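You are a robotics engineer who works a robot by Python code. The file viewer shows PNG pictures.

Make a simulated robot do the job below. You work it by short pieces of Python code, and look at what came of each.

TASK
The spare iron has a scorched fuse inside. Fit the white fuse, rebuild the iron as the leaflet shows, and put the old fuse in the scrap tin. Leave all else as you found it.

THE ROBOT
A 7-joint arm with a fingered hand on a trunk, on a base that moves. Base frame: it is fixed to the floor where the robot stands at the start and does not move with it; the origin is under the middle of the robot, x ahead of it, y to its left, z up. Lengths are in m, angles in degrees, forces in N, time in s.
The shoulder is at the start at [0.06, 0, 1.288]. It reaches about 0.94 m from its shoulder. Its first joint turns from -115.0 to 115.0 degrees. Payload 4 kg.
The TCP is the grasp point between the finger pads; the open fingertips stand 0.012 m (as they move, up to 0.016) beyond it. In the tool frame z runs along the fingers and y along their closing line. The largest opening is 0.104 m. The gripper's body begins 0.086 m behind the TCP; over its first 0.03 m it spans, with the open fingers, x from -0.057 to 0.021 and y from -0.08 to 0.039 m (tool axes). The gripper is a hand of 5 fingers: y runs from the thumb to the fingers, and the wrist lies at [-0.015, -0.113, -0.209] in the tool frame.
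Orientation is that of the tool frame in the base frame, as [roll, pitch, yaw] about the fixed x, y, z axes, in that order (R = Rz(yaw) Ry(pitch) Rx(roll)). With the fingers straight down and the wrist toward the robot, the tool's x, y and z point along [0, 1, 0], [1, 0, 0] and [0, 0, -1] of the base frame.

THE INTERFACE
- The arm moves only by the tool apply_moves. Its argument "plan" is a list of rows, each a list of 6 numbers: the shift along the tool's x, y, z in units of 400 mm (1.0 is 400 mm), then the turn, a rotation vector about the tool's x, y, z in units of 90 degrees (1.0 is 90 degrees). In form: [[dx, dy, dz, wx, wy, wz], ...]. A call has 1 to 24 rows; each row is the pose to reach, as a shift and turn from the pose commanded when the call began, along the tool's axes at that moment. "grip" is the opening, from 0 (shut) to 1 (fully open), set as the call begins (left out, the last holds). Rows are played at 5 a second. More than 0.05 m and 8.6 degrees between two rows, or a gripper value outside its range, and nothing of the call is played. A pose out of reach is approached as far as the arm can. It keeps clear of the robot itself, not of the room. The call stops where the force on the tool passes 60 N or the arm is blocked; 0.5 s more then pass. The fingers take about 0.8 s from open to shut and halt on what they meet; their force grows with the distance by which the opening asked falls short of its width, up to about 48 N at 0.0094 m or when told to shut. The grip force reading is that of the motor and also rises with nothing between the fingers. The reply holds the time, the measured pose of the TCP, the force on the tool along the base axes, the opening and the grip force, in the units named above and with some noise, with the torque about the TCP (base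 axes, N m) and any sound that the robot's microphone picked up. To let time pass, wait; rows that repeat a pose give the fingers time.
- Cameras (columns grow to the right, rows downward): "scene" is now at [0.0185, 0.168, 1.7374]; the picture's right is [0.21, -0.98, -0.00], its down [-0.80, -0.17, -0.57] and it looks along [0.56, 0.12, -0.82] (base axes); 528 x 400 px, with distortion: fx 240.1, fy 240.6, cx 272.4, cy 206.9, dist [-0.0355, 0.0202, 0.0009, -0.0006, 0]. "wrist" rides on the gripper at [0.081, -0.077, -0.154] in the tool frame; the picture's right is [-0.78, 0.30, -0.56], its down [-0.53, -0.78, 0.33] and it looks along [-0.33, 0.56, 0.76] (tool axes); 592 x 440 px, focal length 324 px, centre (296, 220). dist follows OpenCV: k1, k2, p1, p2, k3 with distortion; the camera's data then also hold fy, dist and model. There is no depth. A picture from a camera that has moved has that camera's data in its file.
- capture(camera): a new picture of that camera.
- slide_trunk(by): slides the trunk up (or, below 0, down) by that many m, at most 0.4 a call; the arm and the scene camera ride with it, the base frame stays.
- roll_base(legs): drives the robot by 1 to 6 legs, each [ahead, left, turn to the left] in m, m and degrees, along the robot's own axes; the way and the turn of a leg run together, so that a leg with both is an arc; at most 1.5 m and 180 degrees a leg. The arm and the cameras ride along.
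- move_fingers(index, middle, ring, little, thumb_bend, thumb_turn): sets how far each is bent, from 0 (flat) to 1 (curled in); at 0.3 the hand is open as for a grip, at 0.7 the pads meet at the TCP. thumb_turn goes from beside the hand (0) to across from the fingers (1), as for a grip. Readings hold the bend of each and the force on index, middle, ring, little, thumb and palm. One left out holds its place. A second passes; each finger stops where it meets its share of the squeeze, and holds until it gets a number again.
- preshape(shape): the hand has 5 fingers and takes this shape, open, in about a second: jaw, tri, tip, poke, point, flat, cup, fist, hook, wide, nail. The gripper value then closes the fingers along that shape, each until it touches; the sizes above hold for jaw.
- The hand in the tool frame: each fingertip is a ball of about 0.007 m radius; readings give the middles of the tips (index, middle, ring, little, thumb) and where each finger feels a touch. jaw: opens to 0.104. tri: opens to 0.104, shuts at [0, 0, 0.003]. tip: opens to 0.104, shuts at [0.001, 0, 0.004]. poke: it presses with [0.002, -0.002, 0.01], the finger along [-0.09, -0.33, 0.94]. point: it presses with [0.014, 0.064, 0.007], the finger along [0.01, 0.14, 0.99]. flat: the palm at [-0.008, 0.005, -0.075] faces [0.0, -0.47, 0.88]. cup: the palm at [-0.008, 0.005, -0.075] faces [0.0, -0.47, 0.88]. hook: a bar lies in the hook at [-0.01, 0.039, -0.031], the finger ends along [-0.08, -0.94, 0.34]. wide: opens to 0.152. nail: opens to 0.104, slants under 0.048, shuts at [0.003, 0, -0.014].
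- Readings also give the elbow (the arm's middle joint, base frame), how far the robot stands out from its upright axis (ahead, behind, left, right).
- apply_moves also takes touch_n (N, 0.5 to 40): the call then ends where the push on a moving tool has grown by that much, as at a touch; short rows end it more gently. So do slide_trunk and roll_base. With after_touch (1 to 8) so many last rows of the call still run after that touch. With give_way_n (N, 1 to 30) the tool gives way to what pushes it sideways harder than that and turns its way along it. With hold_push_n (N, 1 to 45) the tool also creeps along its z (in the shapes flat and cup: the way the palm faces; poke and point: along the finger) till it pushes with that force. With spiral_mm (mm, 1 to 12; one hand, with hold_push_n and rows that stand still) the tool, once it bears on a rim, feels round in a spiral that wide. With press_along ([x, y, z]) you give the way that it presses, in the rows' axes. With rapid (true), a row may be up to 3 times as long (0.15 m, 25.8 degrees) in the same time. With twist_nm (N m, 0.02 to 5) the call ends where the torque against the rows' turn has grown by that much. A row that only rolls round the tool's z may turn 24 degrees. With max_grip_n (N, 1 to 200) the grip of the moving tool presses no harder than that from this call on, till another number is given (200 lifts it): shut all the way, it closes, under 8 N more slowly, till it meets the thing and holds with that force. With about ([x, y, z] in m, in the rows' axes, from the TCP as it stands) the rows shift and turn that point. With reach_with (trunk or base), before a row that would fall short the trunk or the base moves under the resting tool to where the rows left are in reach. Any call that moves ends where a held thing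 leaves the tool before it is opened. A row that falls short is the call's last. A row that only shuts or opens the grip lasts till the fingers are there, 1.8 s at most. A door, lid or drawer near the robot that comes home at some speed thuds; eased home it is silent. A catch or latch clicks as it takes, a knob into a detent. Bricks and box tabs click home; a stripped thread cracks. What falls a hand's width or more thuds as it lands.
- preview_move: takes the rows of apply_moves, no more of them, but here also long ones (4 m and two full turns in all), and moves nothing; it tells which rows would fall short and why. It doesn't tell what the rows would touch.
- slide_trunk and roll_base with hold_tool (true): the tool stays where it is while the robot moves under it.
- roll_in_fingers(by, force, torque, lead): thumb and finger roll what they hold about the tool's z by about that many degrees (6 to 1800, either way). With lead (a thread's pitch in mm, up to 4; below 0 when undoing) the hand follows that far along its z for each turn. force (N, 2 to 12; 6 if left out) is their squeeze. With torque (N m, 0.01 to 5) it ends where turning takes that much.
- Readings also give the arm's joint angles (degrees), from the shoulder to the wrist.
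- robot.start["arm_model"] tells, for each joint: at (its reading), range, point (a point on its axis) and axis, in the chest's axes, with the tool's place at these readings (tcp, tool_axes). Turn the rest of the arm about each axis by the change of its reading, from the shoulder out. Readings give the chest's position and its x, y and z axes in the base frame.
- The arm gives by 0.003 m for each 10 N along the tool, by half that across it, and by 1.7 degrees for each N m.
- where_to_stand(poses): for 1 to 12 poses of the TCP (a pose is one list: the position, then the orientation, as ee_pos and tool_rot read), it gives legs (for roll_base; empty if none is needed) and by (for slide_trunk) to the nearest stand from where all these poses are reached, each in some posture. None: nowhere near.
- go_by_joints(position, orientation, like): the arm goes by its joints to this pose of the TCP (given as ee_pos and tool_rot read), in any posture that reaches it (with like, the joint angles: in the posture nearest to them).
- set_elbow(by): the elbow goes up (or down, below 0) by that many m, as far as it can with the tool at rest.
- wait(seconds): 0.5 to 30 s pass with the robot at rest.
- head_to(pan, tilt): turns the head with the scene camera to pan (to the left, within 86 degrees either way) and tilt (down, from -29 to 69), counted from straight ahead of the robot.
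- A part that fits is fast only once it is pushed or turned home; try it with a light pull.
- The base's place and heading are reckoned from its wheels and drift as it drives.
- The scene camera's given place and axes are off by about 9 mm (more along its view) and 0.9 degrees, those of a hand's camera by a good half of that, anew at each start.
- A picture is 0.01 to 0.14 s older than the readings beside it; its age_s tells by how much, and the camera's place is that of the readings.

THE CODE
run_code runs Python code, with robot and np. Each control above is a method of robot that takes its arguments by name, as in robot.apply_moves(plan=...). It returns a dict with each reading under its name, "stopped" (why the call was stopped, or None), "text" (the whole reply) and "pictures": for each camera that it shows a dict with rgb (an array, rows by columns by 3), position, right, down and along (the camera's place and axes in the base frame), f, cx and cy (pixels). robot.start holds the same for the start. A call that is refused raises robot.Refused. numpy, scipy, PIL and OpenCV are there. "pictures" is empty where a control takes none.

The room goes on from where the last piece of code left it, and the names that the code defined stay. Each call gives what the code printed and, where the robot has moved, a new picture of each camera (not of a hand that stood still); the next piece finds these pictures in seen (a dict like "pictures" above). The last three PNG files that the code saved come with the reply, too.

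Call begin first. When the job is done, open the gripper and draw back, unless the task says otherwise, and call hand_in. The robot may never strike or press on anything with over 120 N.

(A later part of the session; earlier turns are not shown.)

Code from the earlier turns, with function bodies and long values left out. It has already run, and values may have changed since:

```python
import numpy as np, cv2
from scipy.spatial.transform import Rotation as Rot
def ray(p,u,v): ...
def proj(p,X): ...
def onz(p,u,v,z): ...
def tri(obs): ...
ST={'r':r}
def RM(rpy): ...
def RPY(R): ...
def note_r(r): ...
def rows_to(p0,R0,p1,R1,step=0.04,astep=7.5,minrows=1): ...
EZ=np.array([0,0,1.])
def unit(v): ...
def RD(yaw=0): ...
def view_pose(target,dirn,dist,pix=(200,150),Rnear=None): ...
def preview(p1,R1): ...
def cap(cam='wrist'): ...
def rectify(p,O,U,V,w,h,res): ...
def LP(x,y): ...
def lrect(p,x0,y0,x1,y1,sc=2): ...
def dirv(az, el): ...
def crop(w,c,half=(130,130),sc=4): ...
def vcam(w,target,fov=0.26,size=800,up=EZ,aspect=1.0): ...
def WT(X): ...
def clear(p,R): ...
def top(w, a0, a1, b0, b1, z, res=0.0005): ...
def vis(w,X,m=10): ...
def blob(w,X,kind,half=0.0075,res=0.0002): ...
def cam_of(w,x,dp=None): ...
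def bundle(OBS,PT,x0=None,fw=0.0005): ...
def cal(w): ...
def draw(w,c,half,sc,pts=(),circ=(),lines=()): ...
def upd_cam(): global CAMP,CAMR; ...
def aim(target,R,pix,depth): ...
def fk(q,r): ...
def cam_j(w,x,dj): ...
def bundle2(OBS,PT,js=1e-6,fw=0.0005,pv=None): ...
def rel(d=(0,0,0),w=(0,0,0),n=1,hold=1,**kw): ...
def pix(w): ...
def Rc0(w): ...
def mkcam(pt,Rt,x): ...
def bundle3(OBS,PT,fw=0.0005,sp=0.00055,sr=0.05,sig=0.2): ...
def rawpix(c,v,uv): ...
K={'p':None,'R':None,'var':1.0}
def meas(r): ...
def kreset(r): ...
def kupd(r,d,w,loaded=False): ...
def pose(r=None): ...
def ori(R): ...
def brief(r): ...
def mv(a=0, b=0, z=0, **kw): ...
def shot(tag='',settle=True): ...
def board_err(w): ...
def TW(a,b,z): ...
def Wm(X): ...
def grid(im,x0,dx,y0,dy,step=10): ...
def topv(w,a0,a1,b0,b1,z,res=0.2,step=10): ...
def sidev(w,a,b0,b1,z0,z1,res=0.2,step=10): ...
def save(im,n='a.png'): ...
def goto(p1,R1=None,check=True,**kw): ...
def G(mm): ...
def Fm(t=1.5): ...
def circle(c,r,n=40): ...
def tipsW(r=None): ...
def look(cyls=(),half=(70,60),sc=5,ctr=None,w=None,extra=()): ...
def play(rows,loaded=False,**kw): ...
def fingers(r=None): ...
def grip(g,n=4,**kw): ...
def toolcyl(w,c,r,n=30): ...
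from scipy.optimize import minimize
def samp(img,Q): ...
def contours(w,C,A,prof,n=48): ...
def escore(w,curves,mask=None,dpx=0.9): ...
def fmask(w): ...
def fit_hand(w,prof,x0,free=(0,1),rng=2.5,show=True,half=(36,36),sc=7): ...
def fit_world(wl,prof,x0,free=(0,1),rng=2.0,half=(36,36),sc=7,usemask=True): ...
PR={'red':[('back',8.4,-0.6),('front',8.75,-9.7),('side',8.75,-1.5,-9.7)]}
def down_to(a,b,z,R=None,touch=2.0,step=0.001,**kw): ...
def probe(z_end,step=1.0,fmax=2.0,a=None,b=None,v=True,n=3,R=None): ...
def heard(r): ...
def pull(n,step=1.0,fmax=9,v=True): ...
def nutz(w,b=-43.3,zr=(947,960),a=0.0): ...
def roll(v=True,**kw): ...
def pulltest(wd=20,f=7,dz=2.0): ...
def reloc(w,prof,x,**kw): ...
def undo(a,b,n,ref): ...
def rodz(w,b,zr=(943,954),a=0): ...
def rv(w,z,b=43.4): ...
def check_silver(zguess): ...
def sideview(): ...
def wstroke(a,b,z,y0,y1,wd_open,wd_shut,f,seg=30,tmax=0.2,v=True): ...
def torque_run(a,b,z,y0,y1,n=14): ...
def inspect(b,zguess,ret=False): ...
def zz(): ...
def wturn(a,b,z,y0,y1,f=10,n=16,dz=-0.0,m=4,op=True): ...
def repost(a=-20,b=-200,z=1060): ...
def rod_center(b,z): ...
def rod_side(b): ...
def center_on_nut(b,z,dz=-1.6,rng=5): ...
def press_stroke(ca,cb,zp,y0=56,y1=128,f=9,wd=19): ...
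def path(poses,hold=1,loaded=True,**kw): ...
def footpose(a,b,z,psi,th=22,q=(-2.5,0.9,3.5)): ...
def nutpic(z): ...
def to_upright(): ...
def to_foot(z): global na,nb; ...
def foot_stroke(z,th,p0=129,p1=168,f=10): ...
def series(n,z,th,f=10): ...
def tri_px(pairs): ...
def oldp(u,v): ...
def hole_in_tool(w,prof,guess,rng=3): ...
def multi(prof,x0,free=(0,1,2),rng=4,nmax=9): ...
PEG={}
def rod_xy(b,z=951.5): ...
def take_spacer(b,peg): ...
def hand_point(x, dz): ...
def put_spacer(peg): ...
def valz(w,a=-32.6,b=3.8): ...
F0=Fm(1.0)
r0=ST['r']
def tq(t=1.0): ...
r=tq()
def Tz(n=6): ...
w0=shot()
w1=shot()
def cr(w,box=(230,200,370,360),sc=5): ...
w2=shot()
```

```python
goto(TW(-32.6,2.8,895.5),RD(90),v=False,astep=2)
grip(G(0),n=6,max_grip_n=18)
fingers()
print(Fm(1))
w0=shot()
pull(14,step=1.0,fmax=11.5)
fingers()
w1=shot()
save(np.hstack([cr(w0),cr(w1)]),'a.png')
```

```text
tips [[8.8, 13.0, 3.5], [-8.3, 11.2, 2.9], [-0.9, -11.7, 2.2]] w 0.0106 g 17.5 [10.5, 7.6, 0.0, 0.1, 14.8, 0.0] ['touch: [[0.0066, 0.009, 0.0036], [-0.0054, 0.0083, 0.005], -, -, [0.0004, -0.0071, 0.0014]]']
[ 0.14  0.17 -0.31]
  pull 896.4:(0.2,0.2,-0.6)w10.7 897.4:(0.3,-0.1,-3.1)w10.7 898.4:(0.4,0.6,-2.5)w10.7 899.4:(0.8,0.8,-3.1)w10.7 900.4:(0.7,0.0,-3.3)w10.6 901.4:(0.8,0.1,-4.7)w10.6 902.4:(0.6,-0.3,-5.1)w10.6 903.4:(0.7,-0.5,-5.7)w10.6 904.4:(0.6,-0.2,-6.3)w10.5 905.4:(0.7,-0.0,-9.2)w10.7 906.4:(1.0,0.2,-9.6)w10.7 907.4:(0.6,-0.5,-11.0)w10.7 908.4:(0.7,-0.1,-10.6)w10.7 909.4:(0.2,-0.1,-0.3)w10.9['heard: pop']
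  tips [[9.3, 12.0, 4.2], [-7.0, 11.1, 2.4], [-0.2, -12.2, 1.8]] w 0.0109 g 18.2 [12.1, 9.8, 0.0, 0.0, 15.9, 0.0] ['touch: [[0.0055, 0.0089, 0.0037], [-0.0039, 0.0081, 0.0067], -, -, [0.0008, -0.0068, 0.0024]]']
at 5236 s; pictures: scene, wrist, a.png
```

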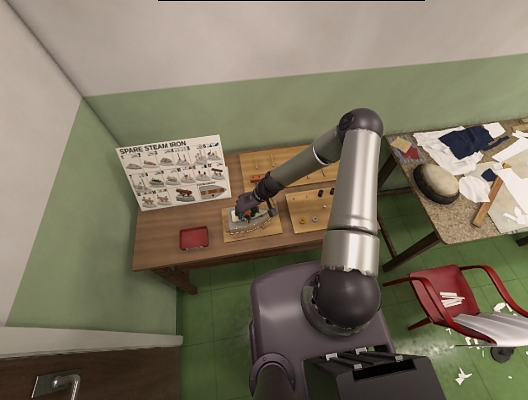

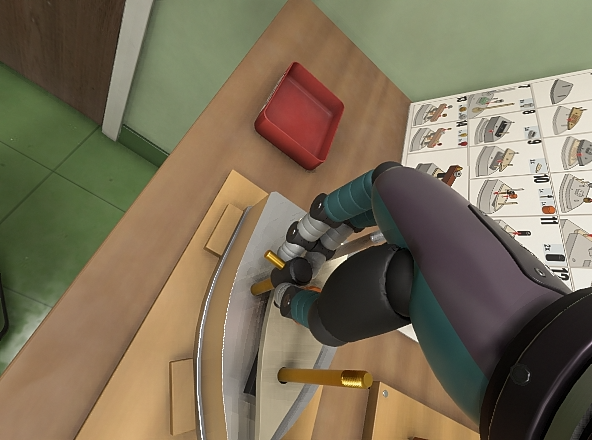

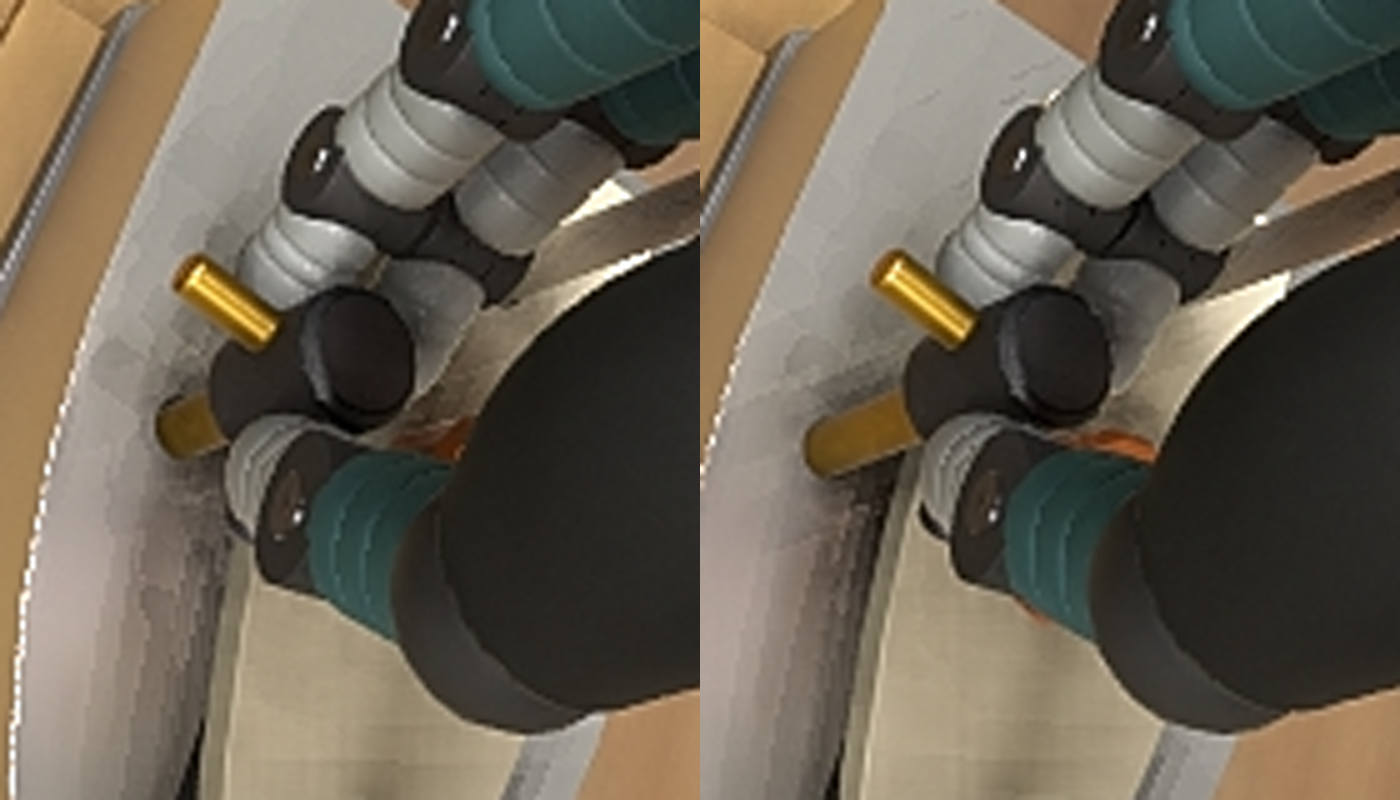

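```python
pull(12,step=3.0,fmax=4)
w1=shot()
goto(TW(-32.6,2.8,1000),RD(90),v=False,loaded=True) 
w2=shot()
fingers()
save(np.hstack([cr(w1,(190,200,350,360),4),cr(w2,(190,200,350,360),4)]),'a.png')
print(PR['valve'],PR['valve2'])
```

```text
pull 912.4:(0.5,0.3,-0.5)w10.9 915.4:(0.0,-0.1,-0.4)w10.9 918.4:(-0.0,-0.4,-0.5)w10.9 921.4:(-0.1,0.2,-0.5)w10.9 924.4:(-0.3,-0.0,-0.1)w10.9 927.4:(0.1,0.0,0.0)w11.0 930.4:(0.1,0.0,-0.4)w11.0 933.4:(-0.2,0.2,-0.4)w11.0 936.4:(-0.6,-0.2,-0.7)w11.0 939.4:(-0.2,-0.1,-0.5)w11.0 942.4:(-0.1,-0.1,-0.6)w10.9 945.4:(0.2,0.1,-0.7)w10.9
  tips [[7.9, 11.8, 4.1], [-8.8, 10.8, 3.7], [-1.5, -12.2, 1.6]] w 0.0109 g 18.5 [13.0, 8.5, 0.0, 0.0, 15.9, 0.1] ['touch: [[0.006, 0.0089, 0.0035], [-0.004, 0.0079, 0.0055], -, -, [0.0004, -0.0071, 0.0024]]']
[('full', 7.6, 0), ('back', 8.75, -1.2), ('side', 8.75, -2, -20)] [('full', 7.6, 0), ('full', 8.7, -1.2), ('side', 8.75, -2, -21), ('front', 8.75, -22)]
at 5255 s; pictures: scene, wrist, a.png
```

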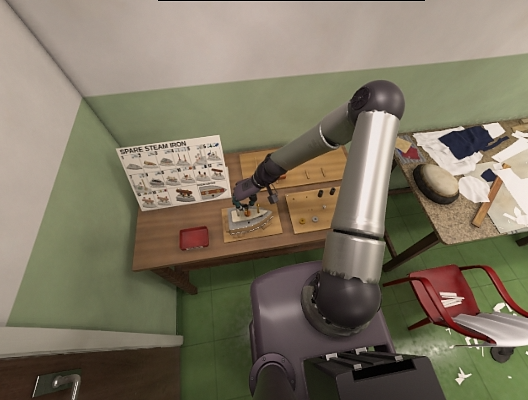

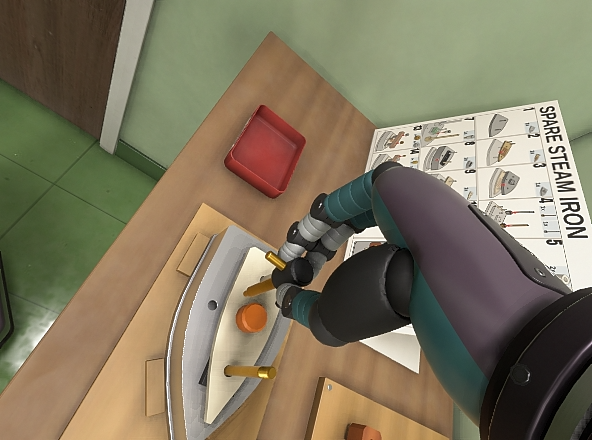

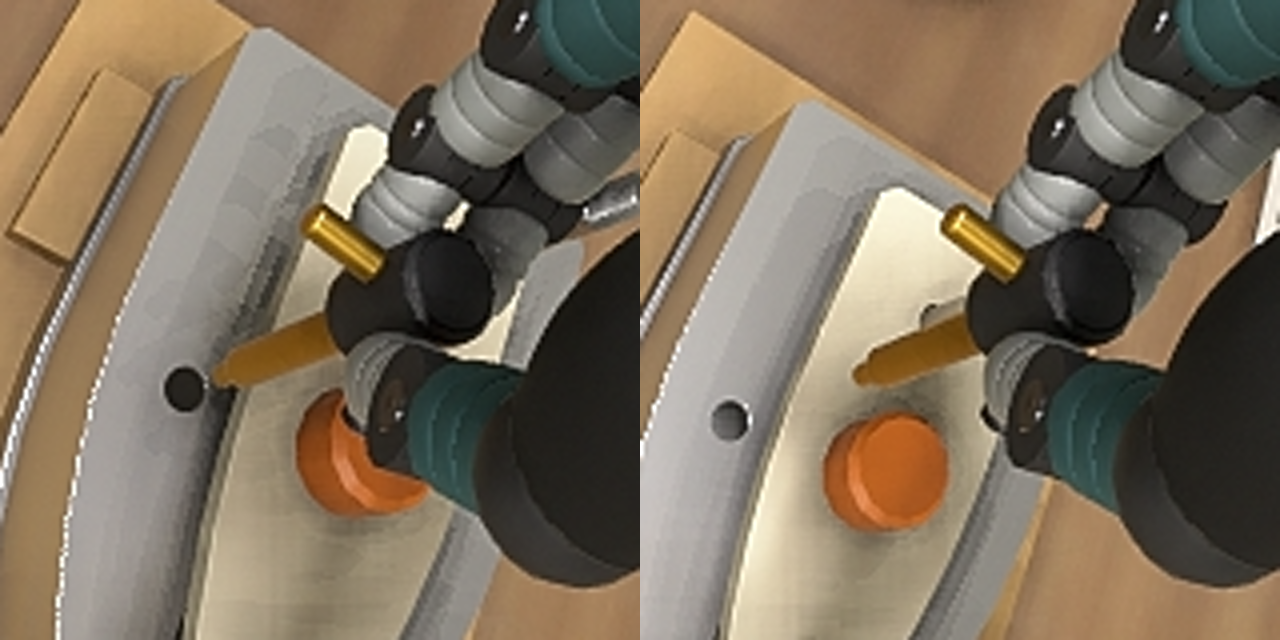

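```python
print(w2.keys())
save(cr(w2,(230,240,320,310),12),'a.png')
```

```text
dict_keys(['rgb', 'tp', 'tR', 'pt0', 'Rt', 'tag', 'r', 'position', 'right', 'down', 'along', 'f', 'cx', 'cy'])
at 5255 s; pictures: a.png
```

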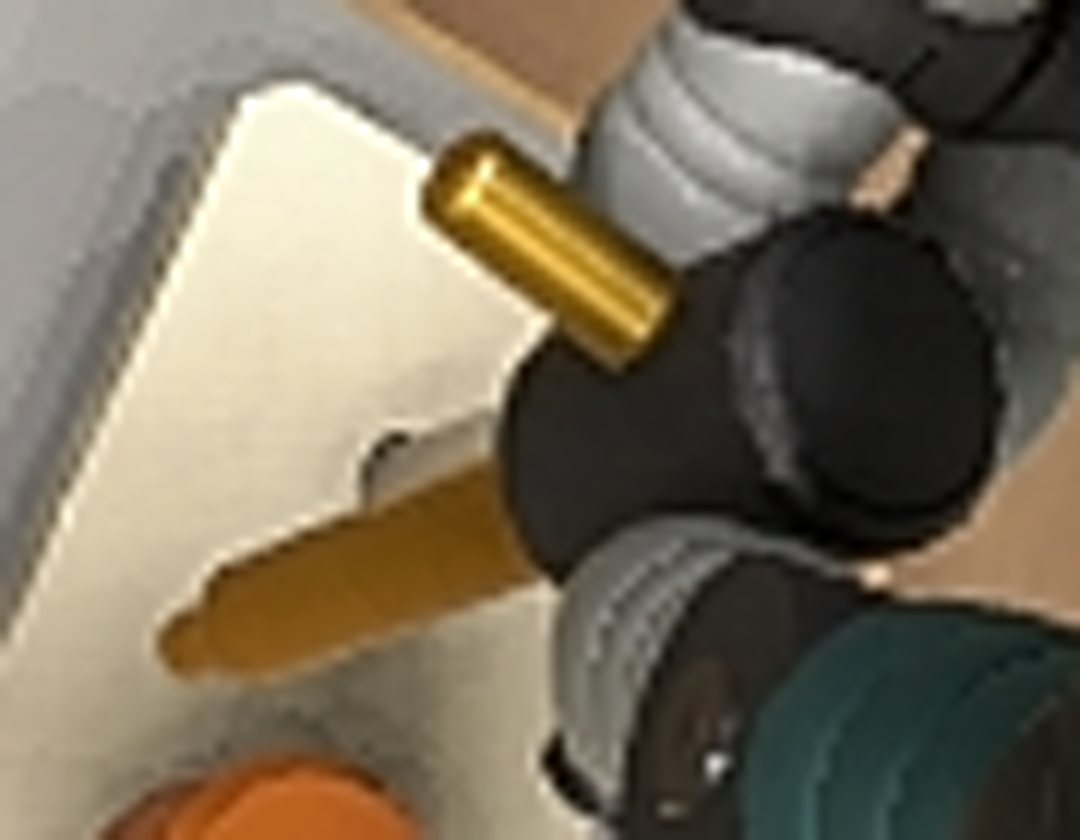

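```python
x,im=fit_hand(w2,PR['valve2'],(0,-0.5,-4,0,0),free=(0,1,3,4),half=(50,36),sc=9);print(x)
# stem lengths
m=fmask(w2)
def curv(w,x,prof):
    A=w['tR']@Rot.from_rotvec([x[4],x[3],0],degrees=True).apply([0,0,-1]);return contours(w,w['tp']+w['tR']@np.array(x[:3])/1000,A,prof)
def vprof(r1,L1,r2,L2): return PR['valve2']+[('side',r1,-34,-L1),('front',r1,-L1),('front',r2,-L2)]
best=None
for L in (62,66,70,74):
    def f(v):
        return -escore(w2,curv(w2,[v[0],v[1],-4,v[2],v[3]],vprof(v[4],v[5],v[6],v[7])),m)
    v0=np.array([x[0],x[1],0,0,4.5,L,2.8,L+9])
    o=minimize(f,v0,method='Nelder-Mead',options=dict(initial_simplex=np.vstack([v0,v0+np.diag([.4,.4,1,1,.3,2,.3,2])]),maxfev=1500))
    print(np.round(o.x,2),o.fun)
    if best is None or o.fun<best.fun: best=o
v=best.x;c=curv(w2,[v[0],v[1],-4,v[2],v[3]],vprof(*v[4:]))
save(draw(w2,(278,278),(45,32),12,lines=[(proj(w2,Q),(0,255,255)) for Q in c]),'a.png')
```

```text
[-1.4   3.85 -4.    3.66  1.72]
[-1.16  3.97  2.    3.27  3.42 70.    2.8  70.87] -380.3162398349498
[-1.11  3.86  1.01  2.4   3.62 72.44  2.8  73.18] -383.44158507844577
[-1.2   4.05  0.4   1.66  3.6  71.34  2.8  76.22] -375.8917103491371
[-0.83  4.2  -1.49  0.36  3.64 80.8   2.61 82.92] -387.38139424036757
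at 5255 s; pictures: a.png
```

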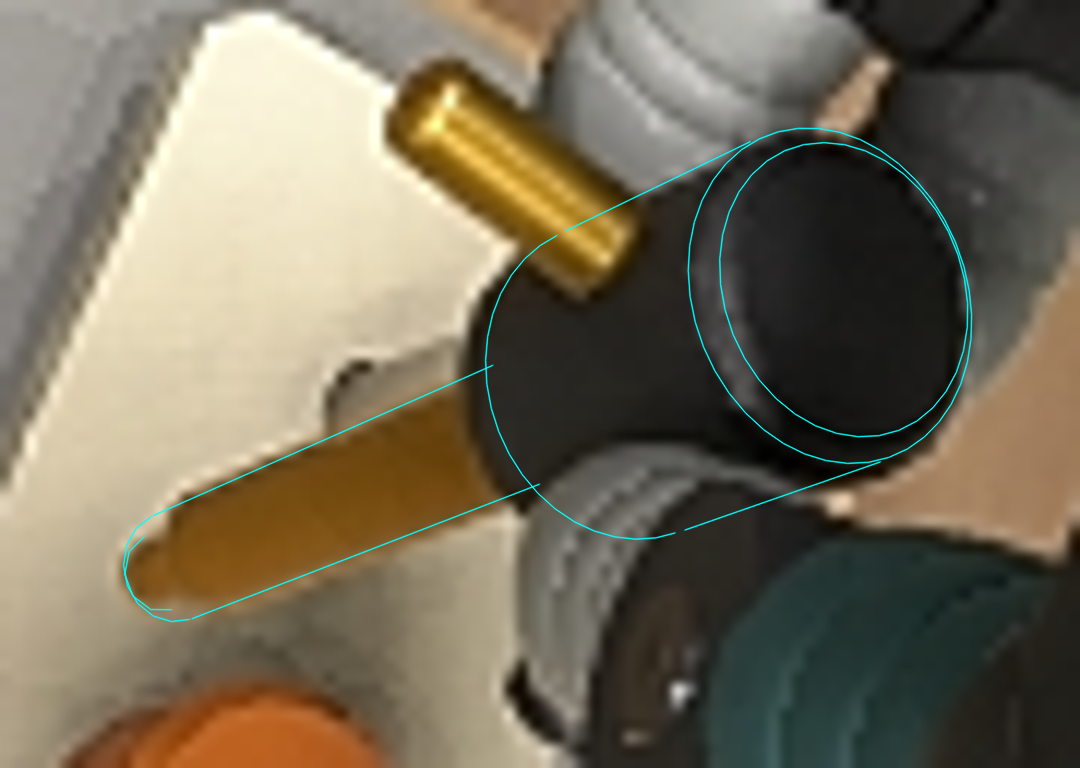

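```python
for r_ in (4.2,4.6,5.0):
    y,im=fit_world([w1,w2],[('full',r_,0)],(-32.7,3.7,863.3),free=(0,1,2),rng=4,half=(14,14),sc=10,usemask=False)
    print(r_,y,sum(escore(w,contours(w,TW(*y),EZ,[('full',r_,0)])) for w in (w1,w2)))
y,im=fit_world([w1,w2],[('full',4.6,0)],(-32.7,3.7,863.3),free=(0,1),rng=4,half=(14,14),sc=10,usemask=False);print(y)
save(im,'b.png')
print(Wm(w1['tp']),Wm(w2['tp']))
print('hole in tool',(w1['tR'].T@(TW(*y)-w1['tp'])*1000).round(1))
# tip pixel
tip=(230+190/12-0.5+0.04,240+645/12-0.5+0.04)
for nm,px in (('tip',tip),('shoulder',(230+255/12-.5,240+620/12-.5)),('top',(230+880/12-.5,240+378/12-.5))):
    d=w2['tR'].T@ray(w2,*px); o=w2['tR'].T@(w2['position']-w2['tp'])*1000
    zs=(60,65,70,75,80) if nm!='top' else (-10,-7,-4)
    print(nm,[ (o+d*(z-o[2])/d[2]).round(1).tolist() for z in zs])
yd,im=fit_world([w2],[('full',11.2,0),('front',12.5,-1.5),('front',12.5,-17)],(0,3.7,894),rng=3,half=(24,24),sc=10,usemask=False);print(yd)
save(im,'a.png')
```

```text
4.2 [-31.94   4.72 853.15] 106.78944462613873
4.6 [-31.65   5.07 852.17] 121.36741893654201
5.0 [-29.83   6.7  846.4 ] 123.56127397411338
[-35.16   1.53 863.3 ]
[-32.8   2.9 945.4] [ -32.6    2.8 1000. ]
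hole in tool [ 2.4 -1.6 82.1]
Traceback (most recent call last):
  File "code124", line 11, in <module>
    d=w2['tR'].T@ray(w2,*px); o=w2['tR'].T@(w2['position']-w2['tp'])*1000
      ~~~~~~~~~~^~~~~~~~~~~~
ValueError: matmul: Input operand 1 has a mismatch in its core dimension 0, with gufunc signature (n?,k),(k,m?)->(n?,m?) (size 2 is different from 3)
at 5255 s; pictures: b.png
```

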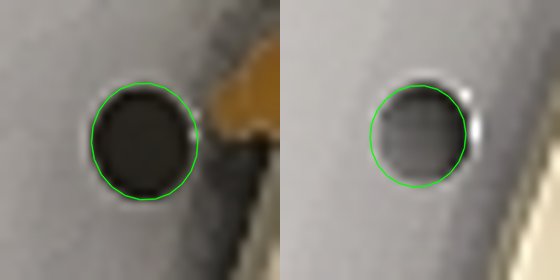

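```python
def tray(w,px):
    o,d=ray(w,*px); return w['tR'].T@(np.array(o)-w['tp'])*1000, w['tR'].T@np.array(d)
for nm,px in (('tip',tip),('shoulder',(230+255/12-.5,240+620/12-.5)),('top',(230+880/12-.5,240+378/12-.5))):
    o,d=tray(w2,px)
    zs=(60,65,70,75,80) if nm!='top' else (-10,-7,-4)
    print(nm,[ (o+d*(z-o[2])/d[2]).round(1).tolist() for z in zs])
yd,im=fit_world([w2],[('full',11.2,0),('front',12.5,-1.5),('front',12.5,-17)],(0,3.7,894),rng=3,half=(24,24),sc=10,usemask=False);print(yd)
save(im,'a.png')
for z in (850,853,856,859):
    y,im=fit_world([w1,w2],[('full',4.6,0)],(-32.7,3.7,z),free=(0,1),rng=4,half=(14,14),sc=10,usemask=False);print(y,(w1['tR'].T@(TW(*y)-w1['tp'])*1000).round(1))
```

```text
tip [[4.8, -3.2, 60.0], [3.0, -1.4, 65.0], [1.2, 0.4, 70.0], [-0.6, 2.2, 75.0], [-2.5, 4.0, 80.0]]
shoulder [[1.5, 0.2, 60.0], [-0.4, 2.1, 65.0], [-2.3, 4.0, 70.0], [-4.2, 5.8, 75.0], [-6.1, 7.7, 80.0]]
top [[2.7, 0.1, -10.0], [1.0, 1.7, -7.0], [-0.6, 3.4, -4.0]]
[ -2.37   1.91 894.  ]
[-30.92   5.73 850.  ] [-1.8  2.6 95.4]
[-31.93   4.8  853.  ] [-0.8  1.7 92.4]
[-32.85   3.81 856.  ] [ 0.1  0.7 89.4]
[-33.77   2.89 859.  ] [ 1.1 -0.2 86.4]
at 5255 s; pictures: a.png
```

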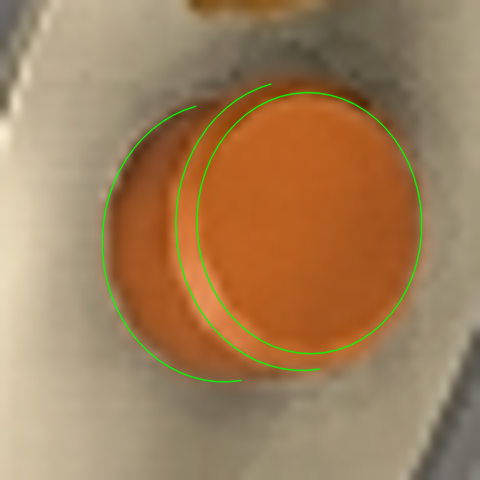

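```python
grip(G(0),n=3,max_grip_n=14)
goto(TW(-32.6,2.8,1060),RD(90),v=False)
goto(TW(40,-250,1060),RD(0),v=False)
goto(TW(45,-480,1000),RD(0),v=False)
goto(TW(45,-480,895),RD(0),v=False,step=0.01)
w3=shot()
why,log=probe(878,1.0,1.2,45,-480)
w4=shot()
save(np.hstack([cr(w3,(200,220,340,340),5),cr(w4,(200,220,340,340),5)]),'a.png')
```

```text
force 893.7:(-0.4,-0.1,-0.5) 892.4:(0.3,0.2,-0.1) 891.4:(0.1,-0.1,-0.1) 890.3:(0.2,0.2,-0.6) 889.3:(-0.1,0.3,-0.8) 888.6:(-0.0,0.1,-0.1) 887.6:(-0.3,0.1,-0.5) 886.5:(-0.1,0.3,-0.5) 885.6:(-0.2,-0.1,-0.5) 884.6:(-0.0,0.1,-0.5) 883.6:(-0.1,-0.2,-0.2) 882.7:(-0.3,-0.3,-0.5) 881.8:(0.3,-0.2,-0.2) 880.8:(-0.2,0.1,-0.3) 879.6:(0.4,0.1,-0.0) 878.6:(-0.7,0.1,0.0) 878.0:(0.3,0.2,2.5)
at 5293 s; pictures: scene, wrist, a.png
```

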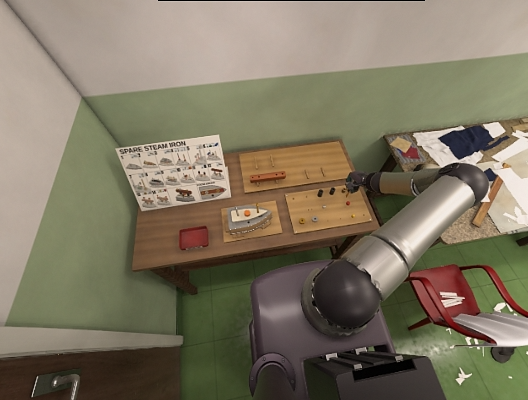

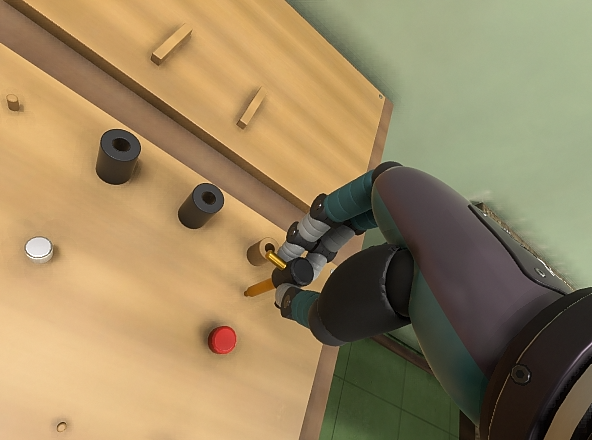

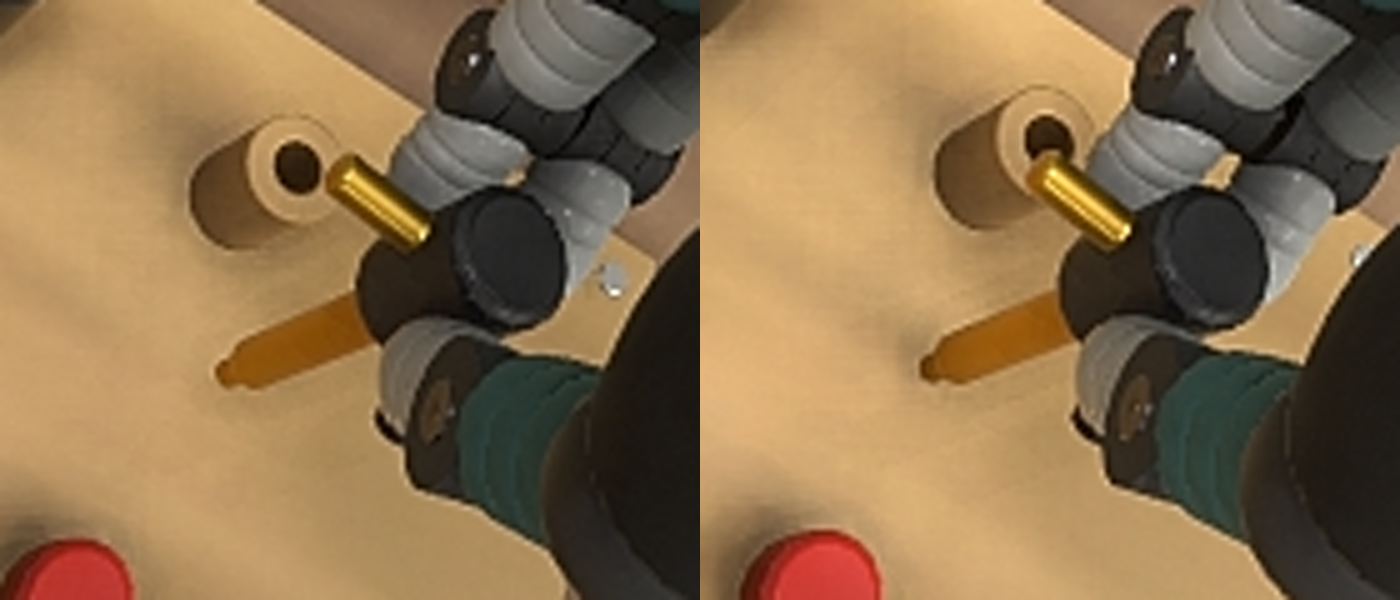

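```python
mv(z=12,v=False,step=0.004)
w=shot()
PR['vtip']=[('front',2.6,0),('side',2.7,1,4),('front',4.0,9),('side',4.0,10,30)]
for r1,r2,L in ((2.6,4.0,9),(2.4,3.8,8),(2.8,4.2,9),(2.6,4.0,7)):
    pr=[('front',r1,0),('side',r1,0.5,4),('front',r2,L),('side',r2,L+1,30)]
    x,im=fit_hand(w,pr,(2.6,-1,66,2,2),free=(0,1,3,4),half=(22,16),sc=12,rng=1.5);print(r1,r2,L,x,escore(w,curv(w,x,pr)))
x,im=fit_hand(w,PR['vtip'],(2.6,-1,66,2,2),free=(0,1,3,4),half=(22,16),sc=12,rng=1.5)
yt,im2=fit_world(w,[('full',3.6,0)],PEG['tube'],rng=2,half=(22,16),sc=12,usemask=False);print(yt)
save(np.hstack([im,im2]),'a.png')
VT=x.copy()
```

```text
2.6 4.0 9 [ 3.35 -1.3  66.    1.74  2.17] 109.03531816537863
2.4 3.8 8 [ 3.53 -1.56 66.    2.21  2.83] 114.5154043655873
2.8 4.2 9 [ 3.06 -1.15 66.    1.    1.73] 104.98201700790956
2.6 4.0 7 [ 3.24 -1.23 66.    2.81  3.33] 117.87541429874099
[  76.39 -473.02  834.06]
at 5295 s; pictures: scene, wrist, a.png
```

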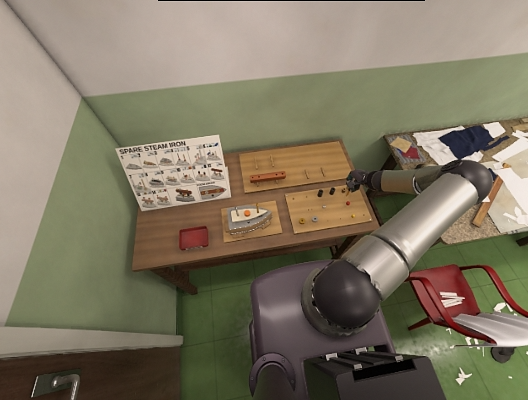

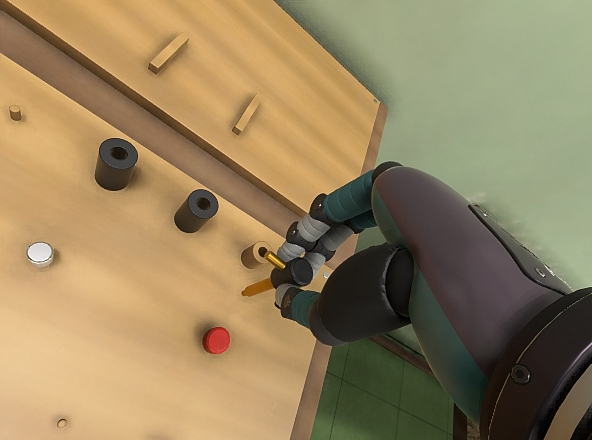

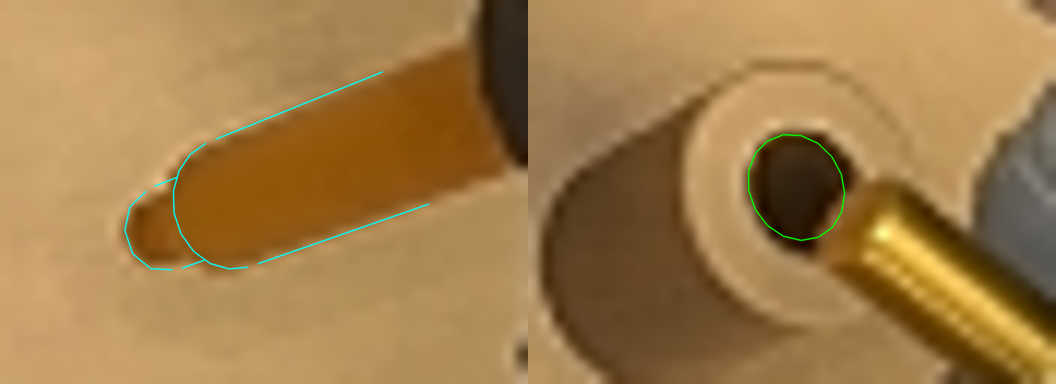

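```python
def hold_pose(a,b,z,yaw,P,A=(0,0,1)):
    A=unit(np.array(A,float));ax=np.cross(A,[0,0,1.]);s=np.linalg.norm(ax)
    Q=Rot.from_rotvec(ax/s*np.arcsin(s)).as_matrix() if s>1e-9 else np.eye(3)
    R=RD(yaw)@Q
    return TW(a,b,z)-R@np.array(P,float)/1000,R
VP=np.array([3.4,-1.4,66]);VA=VP-np.array([1.2,1.5,-7.5])
mv(z=22,v=False,step=0.01)
p,R=hold_pose(76.3,-473.5,837,0,VP,VA)
goto(p,R,v=False,step=0.01)
w=shot()
yt,im2=fit_world(w,[('full',8.3,0)],PEG['tube'],rng=2,half=(22,16),sc=12,usemask=False);print(yt)
x,im=fit_hand(w,[('front',2.4,0),('side',2.4,0.5,4),('front',3.8,8),('side',3.8,9,30)],(3.4,-1.4,66,2,2),free=(0,1,3,4),half=(22,16),sc=12,rng=1);print(x)
print(Wm(w['tp']+w['tR']@VP/1000))
save(np.hstack([im,im2]),'a.png')
```

```text
[  75.17 -473.26  834.06]
[ 0.59 -1.28 66.    0.96  4.12]
[  76.5 -473.8  836.9]
at 5298 s; pictures: scene, wrist, a.png
```

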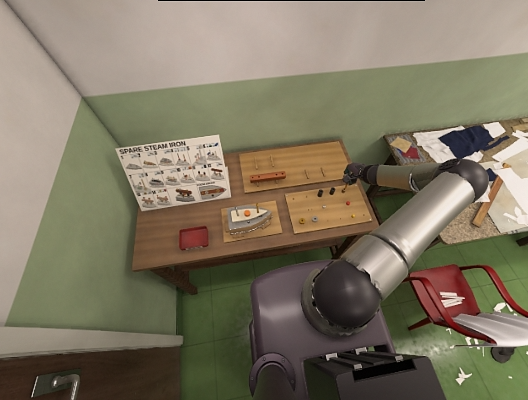

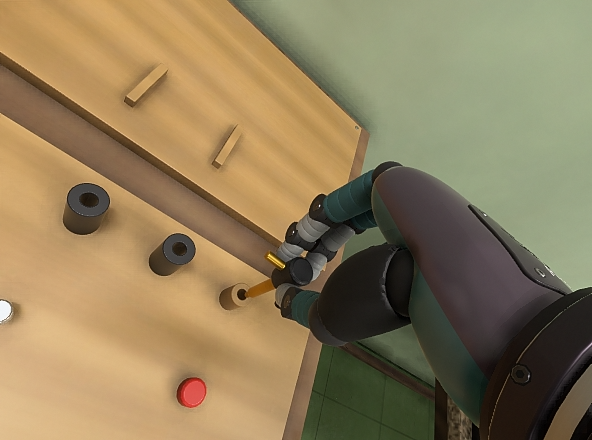

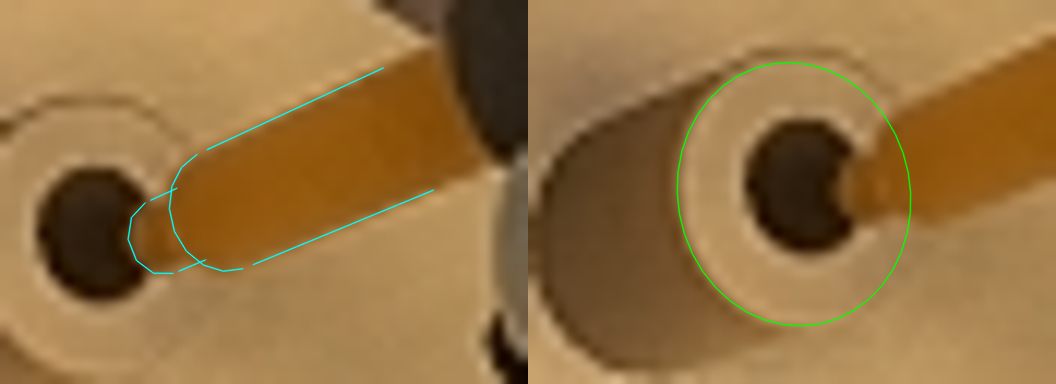

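```python
PR['vtip']=[('front',2.4,0),('side',2.4,0.5,4),('front',3.8,8),('side',3.8,9,30)]
def vtip(w,g):
    x,im=fit_hand(w,PR['vtip'],g,free=(0,1,3,4),half=(22,16),sc=12,rng=2.5)
    return x,Wm(w['tp']+w['tR']@x[:3]/1000),im
mv(b=2.9,a=0.0,v=False,step=0.002)
w=shot()
x,tw,im=vtip(w,(0.6,-1.3,66,1,4));print(x,tw)
yt,im2=fit_world(w,[('front',4.3,0),('full',9,0)],PEG['tube'],rng=1.5,half=(22,16),sc=12,usemask=False);print(yt)
save(np.hstack([im,im2]),'a.png')
fingers()
```

```text
[ 0.63 -1.31 66.    3.91  7.36] [  76.5 -473.7  836.9]
[  76.51 -473.22  834.06]
  tips [[9.1, 12.0, 3.7], [-8.8, 11.1, 3.4], [-0.1, -12.5, 1.6]] w 0.0104 g 14.0 [7.7, 4.1, 0.0, 0.1, 10.8, 0.1] ['touch: [[0.0065, 0.009, 0.0037], [-0.0044, 0.0075, 0.004], -, -, [0.0, -0.0072, 0.0028]]']
at 5299 s; pictures: scene, wrist, a.png
```

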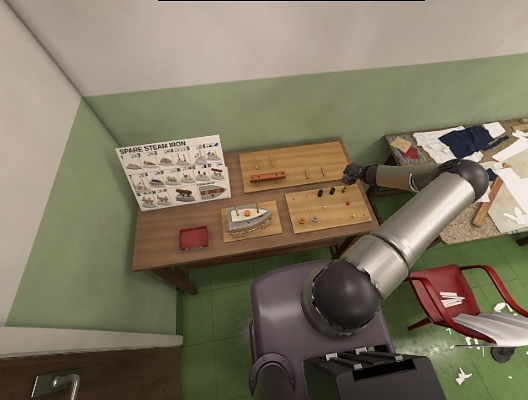

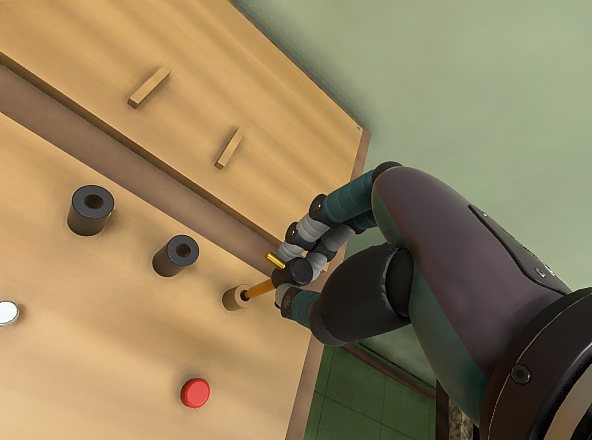

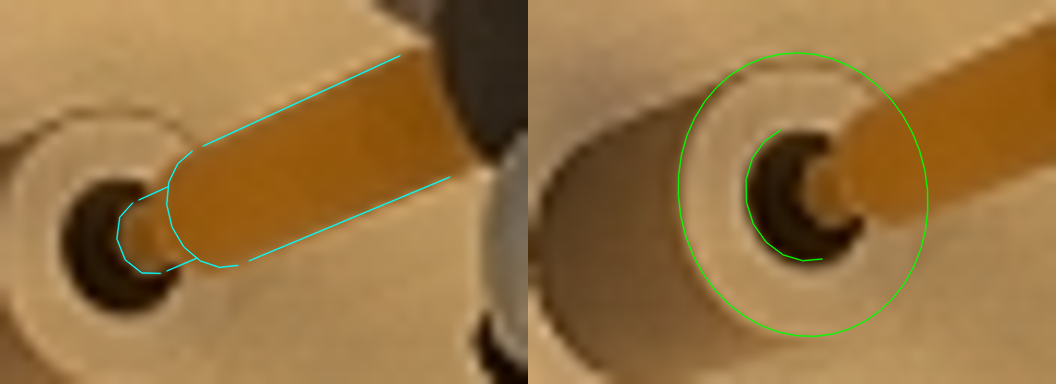

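```python
c=Wm(K['p']);print(c)
a_,b_=c[0]-0.1,c[1]+0.3
why,log=probe(870,1.5,1.2,a_,b_)
w=shot()
save(cr(w,(200,220,340,340),7),'a.png')
```

```text
[  75.1 -472.1  902.9]
  force 901.4:(-0.2,-0.2,-0.3) 900.0:(0.1,-0.1,-0.4) 898.6:(0.1,0.5,-0.2) 897.1:(0.3,-0.0,-0.5) 895.7:(0.2,0.0,-0.1) 894.1:(-0.1,-0.2,-0.3) 892.6:(-0.3,0.1,2.2)
at 5310 s; pictures: scene, wrist, a.png
```

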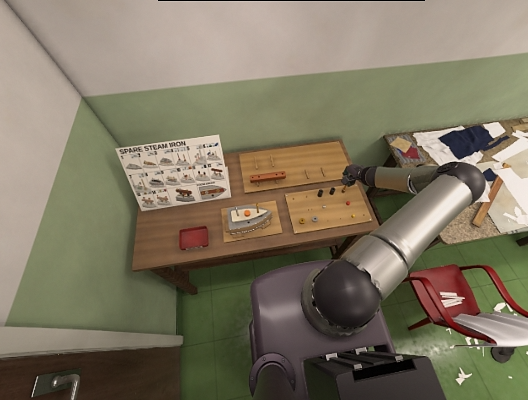

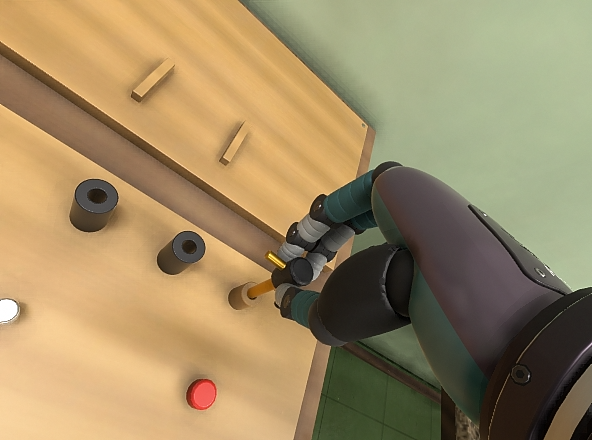

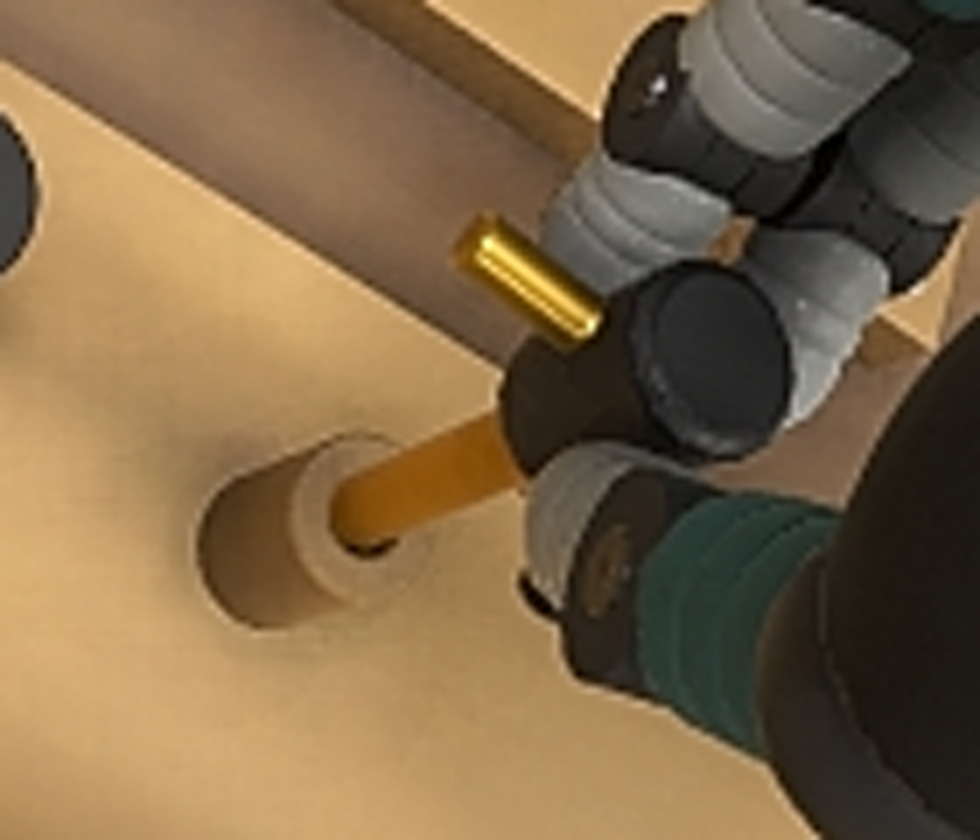

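```python
mv(z=2,v=False,loaded=True)
a_-=0.8;b_-=0.5
why,log=probe(870,1.5,1.2,a_,b_)
w=shot()
save(cr(w,(200,220,340,340),7),'a.png')
```

```text
force 893.1:(0.1,-0.0,0.1) 891.7:(0.2,-0.0,2.4)
at 5314 s; pictures: scene, wrist, a.png
```

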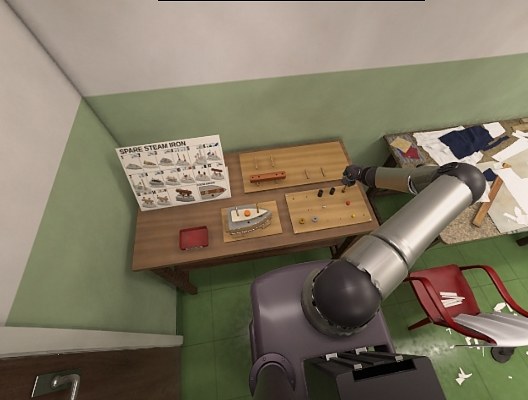

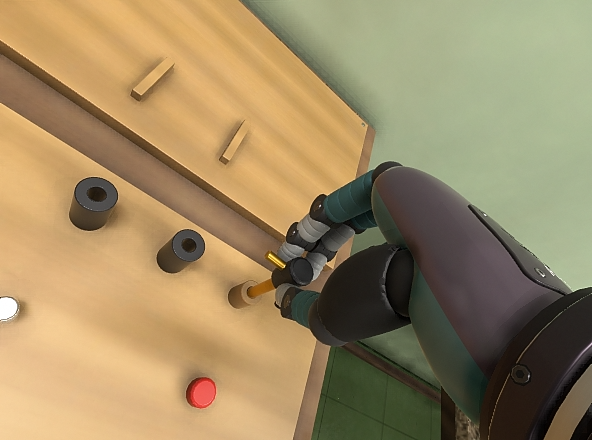

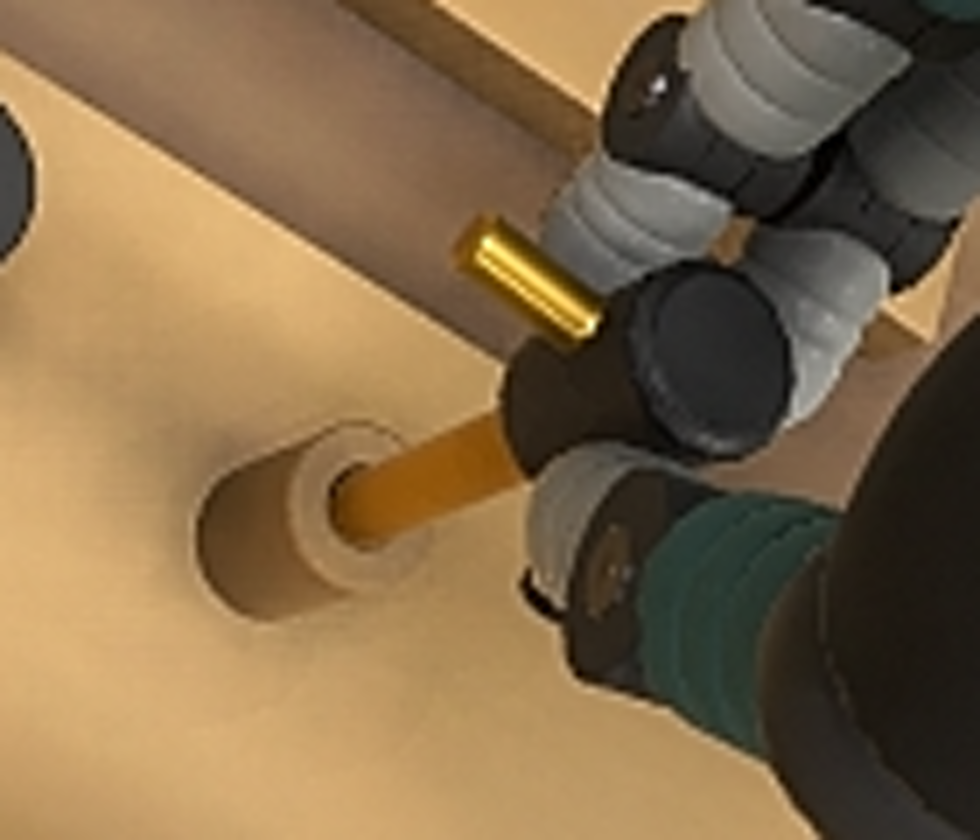

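```python
mv(z=2,v=False,loaded=True)
a_+=0.35;b_+=0.5
why,log=probe(870,1.2,1.5,a_,b_)
w=shot()
save(cr(w,(200,220,340,340),7),'a.png')
```

```text
force 892.8:(-0.2,0.1,0.8) 891.7:(0.7,-0.1,3.6)
at 5319 s; pictures: scene, wrist, a.png
```

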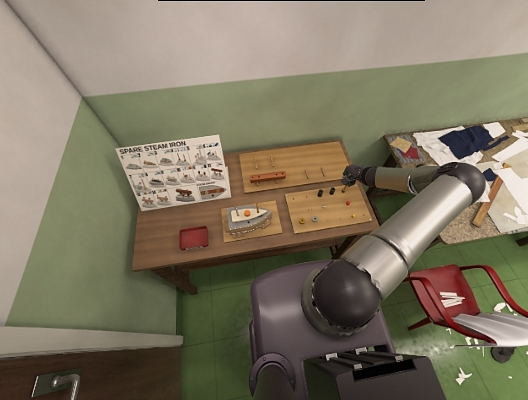

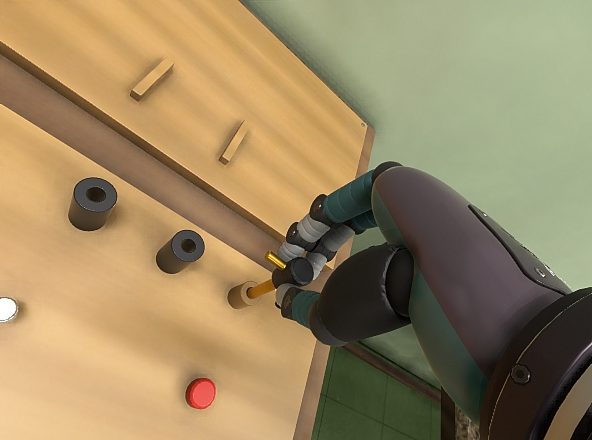

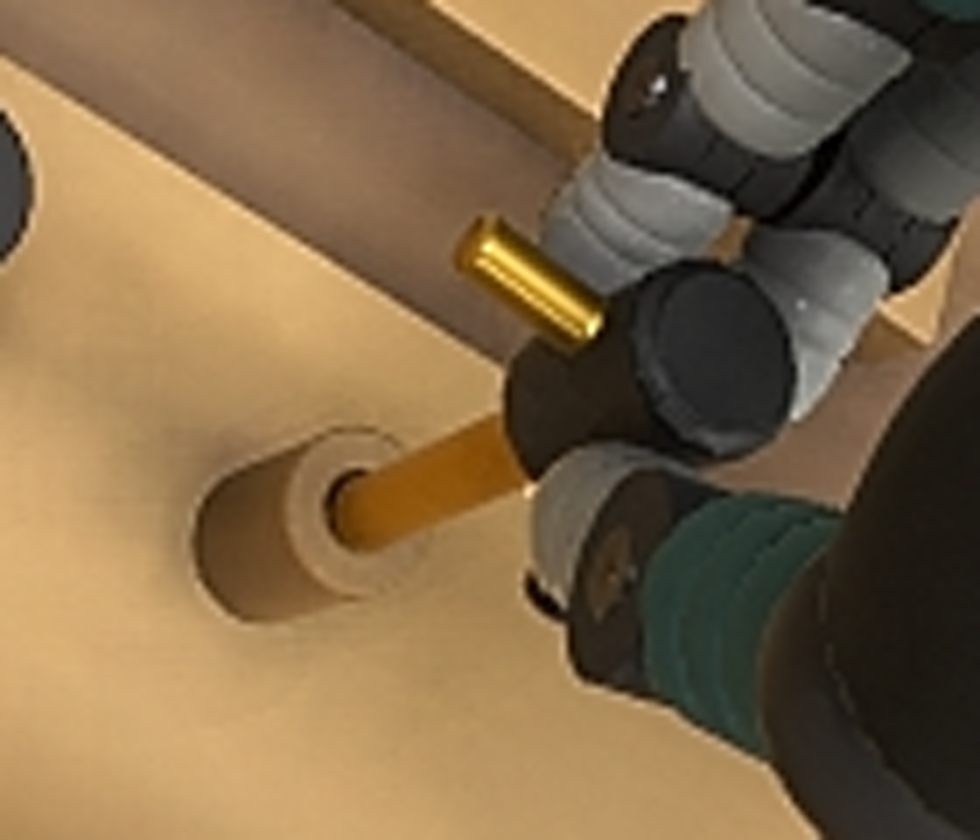

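```python
def peck(offs,zok,zend,step=1.0,fmax=1.2,up=2.5):
    """offs: list of (da,db) relative to the start; returns True once the TCP passes zok"""
    cur=np.zeros(2)
    for o in offs:
        o=np.array(o,float)
        mv(z=up,v=False,loaded=True);d=o-cur;cur=o
        mv(a=d[0],b=d[1],v=False,loaded=True)
        why,log=probe(zend,step,fmax,v=False)
        z=Wm(K['p'])[2];print('  peck',o,why,round(z,1),np.round(log[-1][1:],1))
        if z<zok: return True
    return False
ok=peck([(0.1,0.7),(0.5,0.9),(-0.3,1.0),(0.1,1.4),(0.5,0.3)],889,872,step=1.2)
w=shot()
save(cr(w,(200,220,340,340),7),'a.png')
```

```text
peck [0.1 0.7] force 893.2 [ 0.1 -0.2  1.8]
  peck [0.5 0.9] force 893.1 [ 0.  -0.2  2.4]
  peck [-0.3  1. ] force 891.9 [ 0.1 -0.3  3.8]
  peck [0.1 1.4] force 893.0 [-0.1 -0.2  1.8]
  peck [0.5 0.3] force 893.2 [-0.2 -0.2  2.6]
at 5340 s; pictures: scene, wrist, a.png
```

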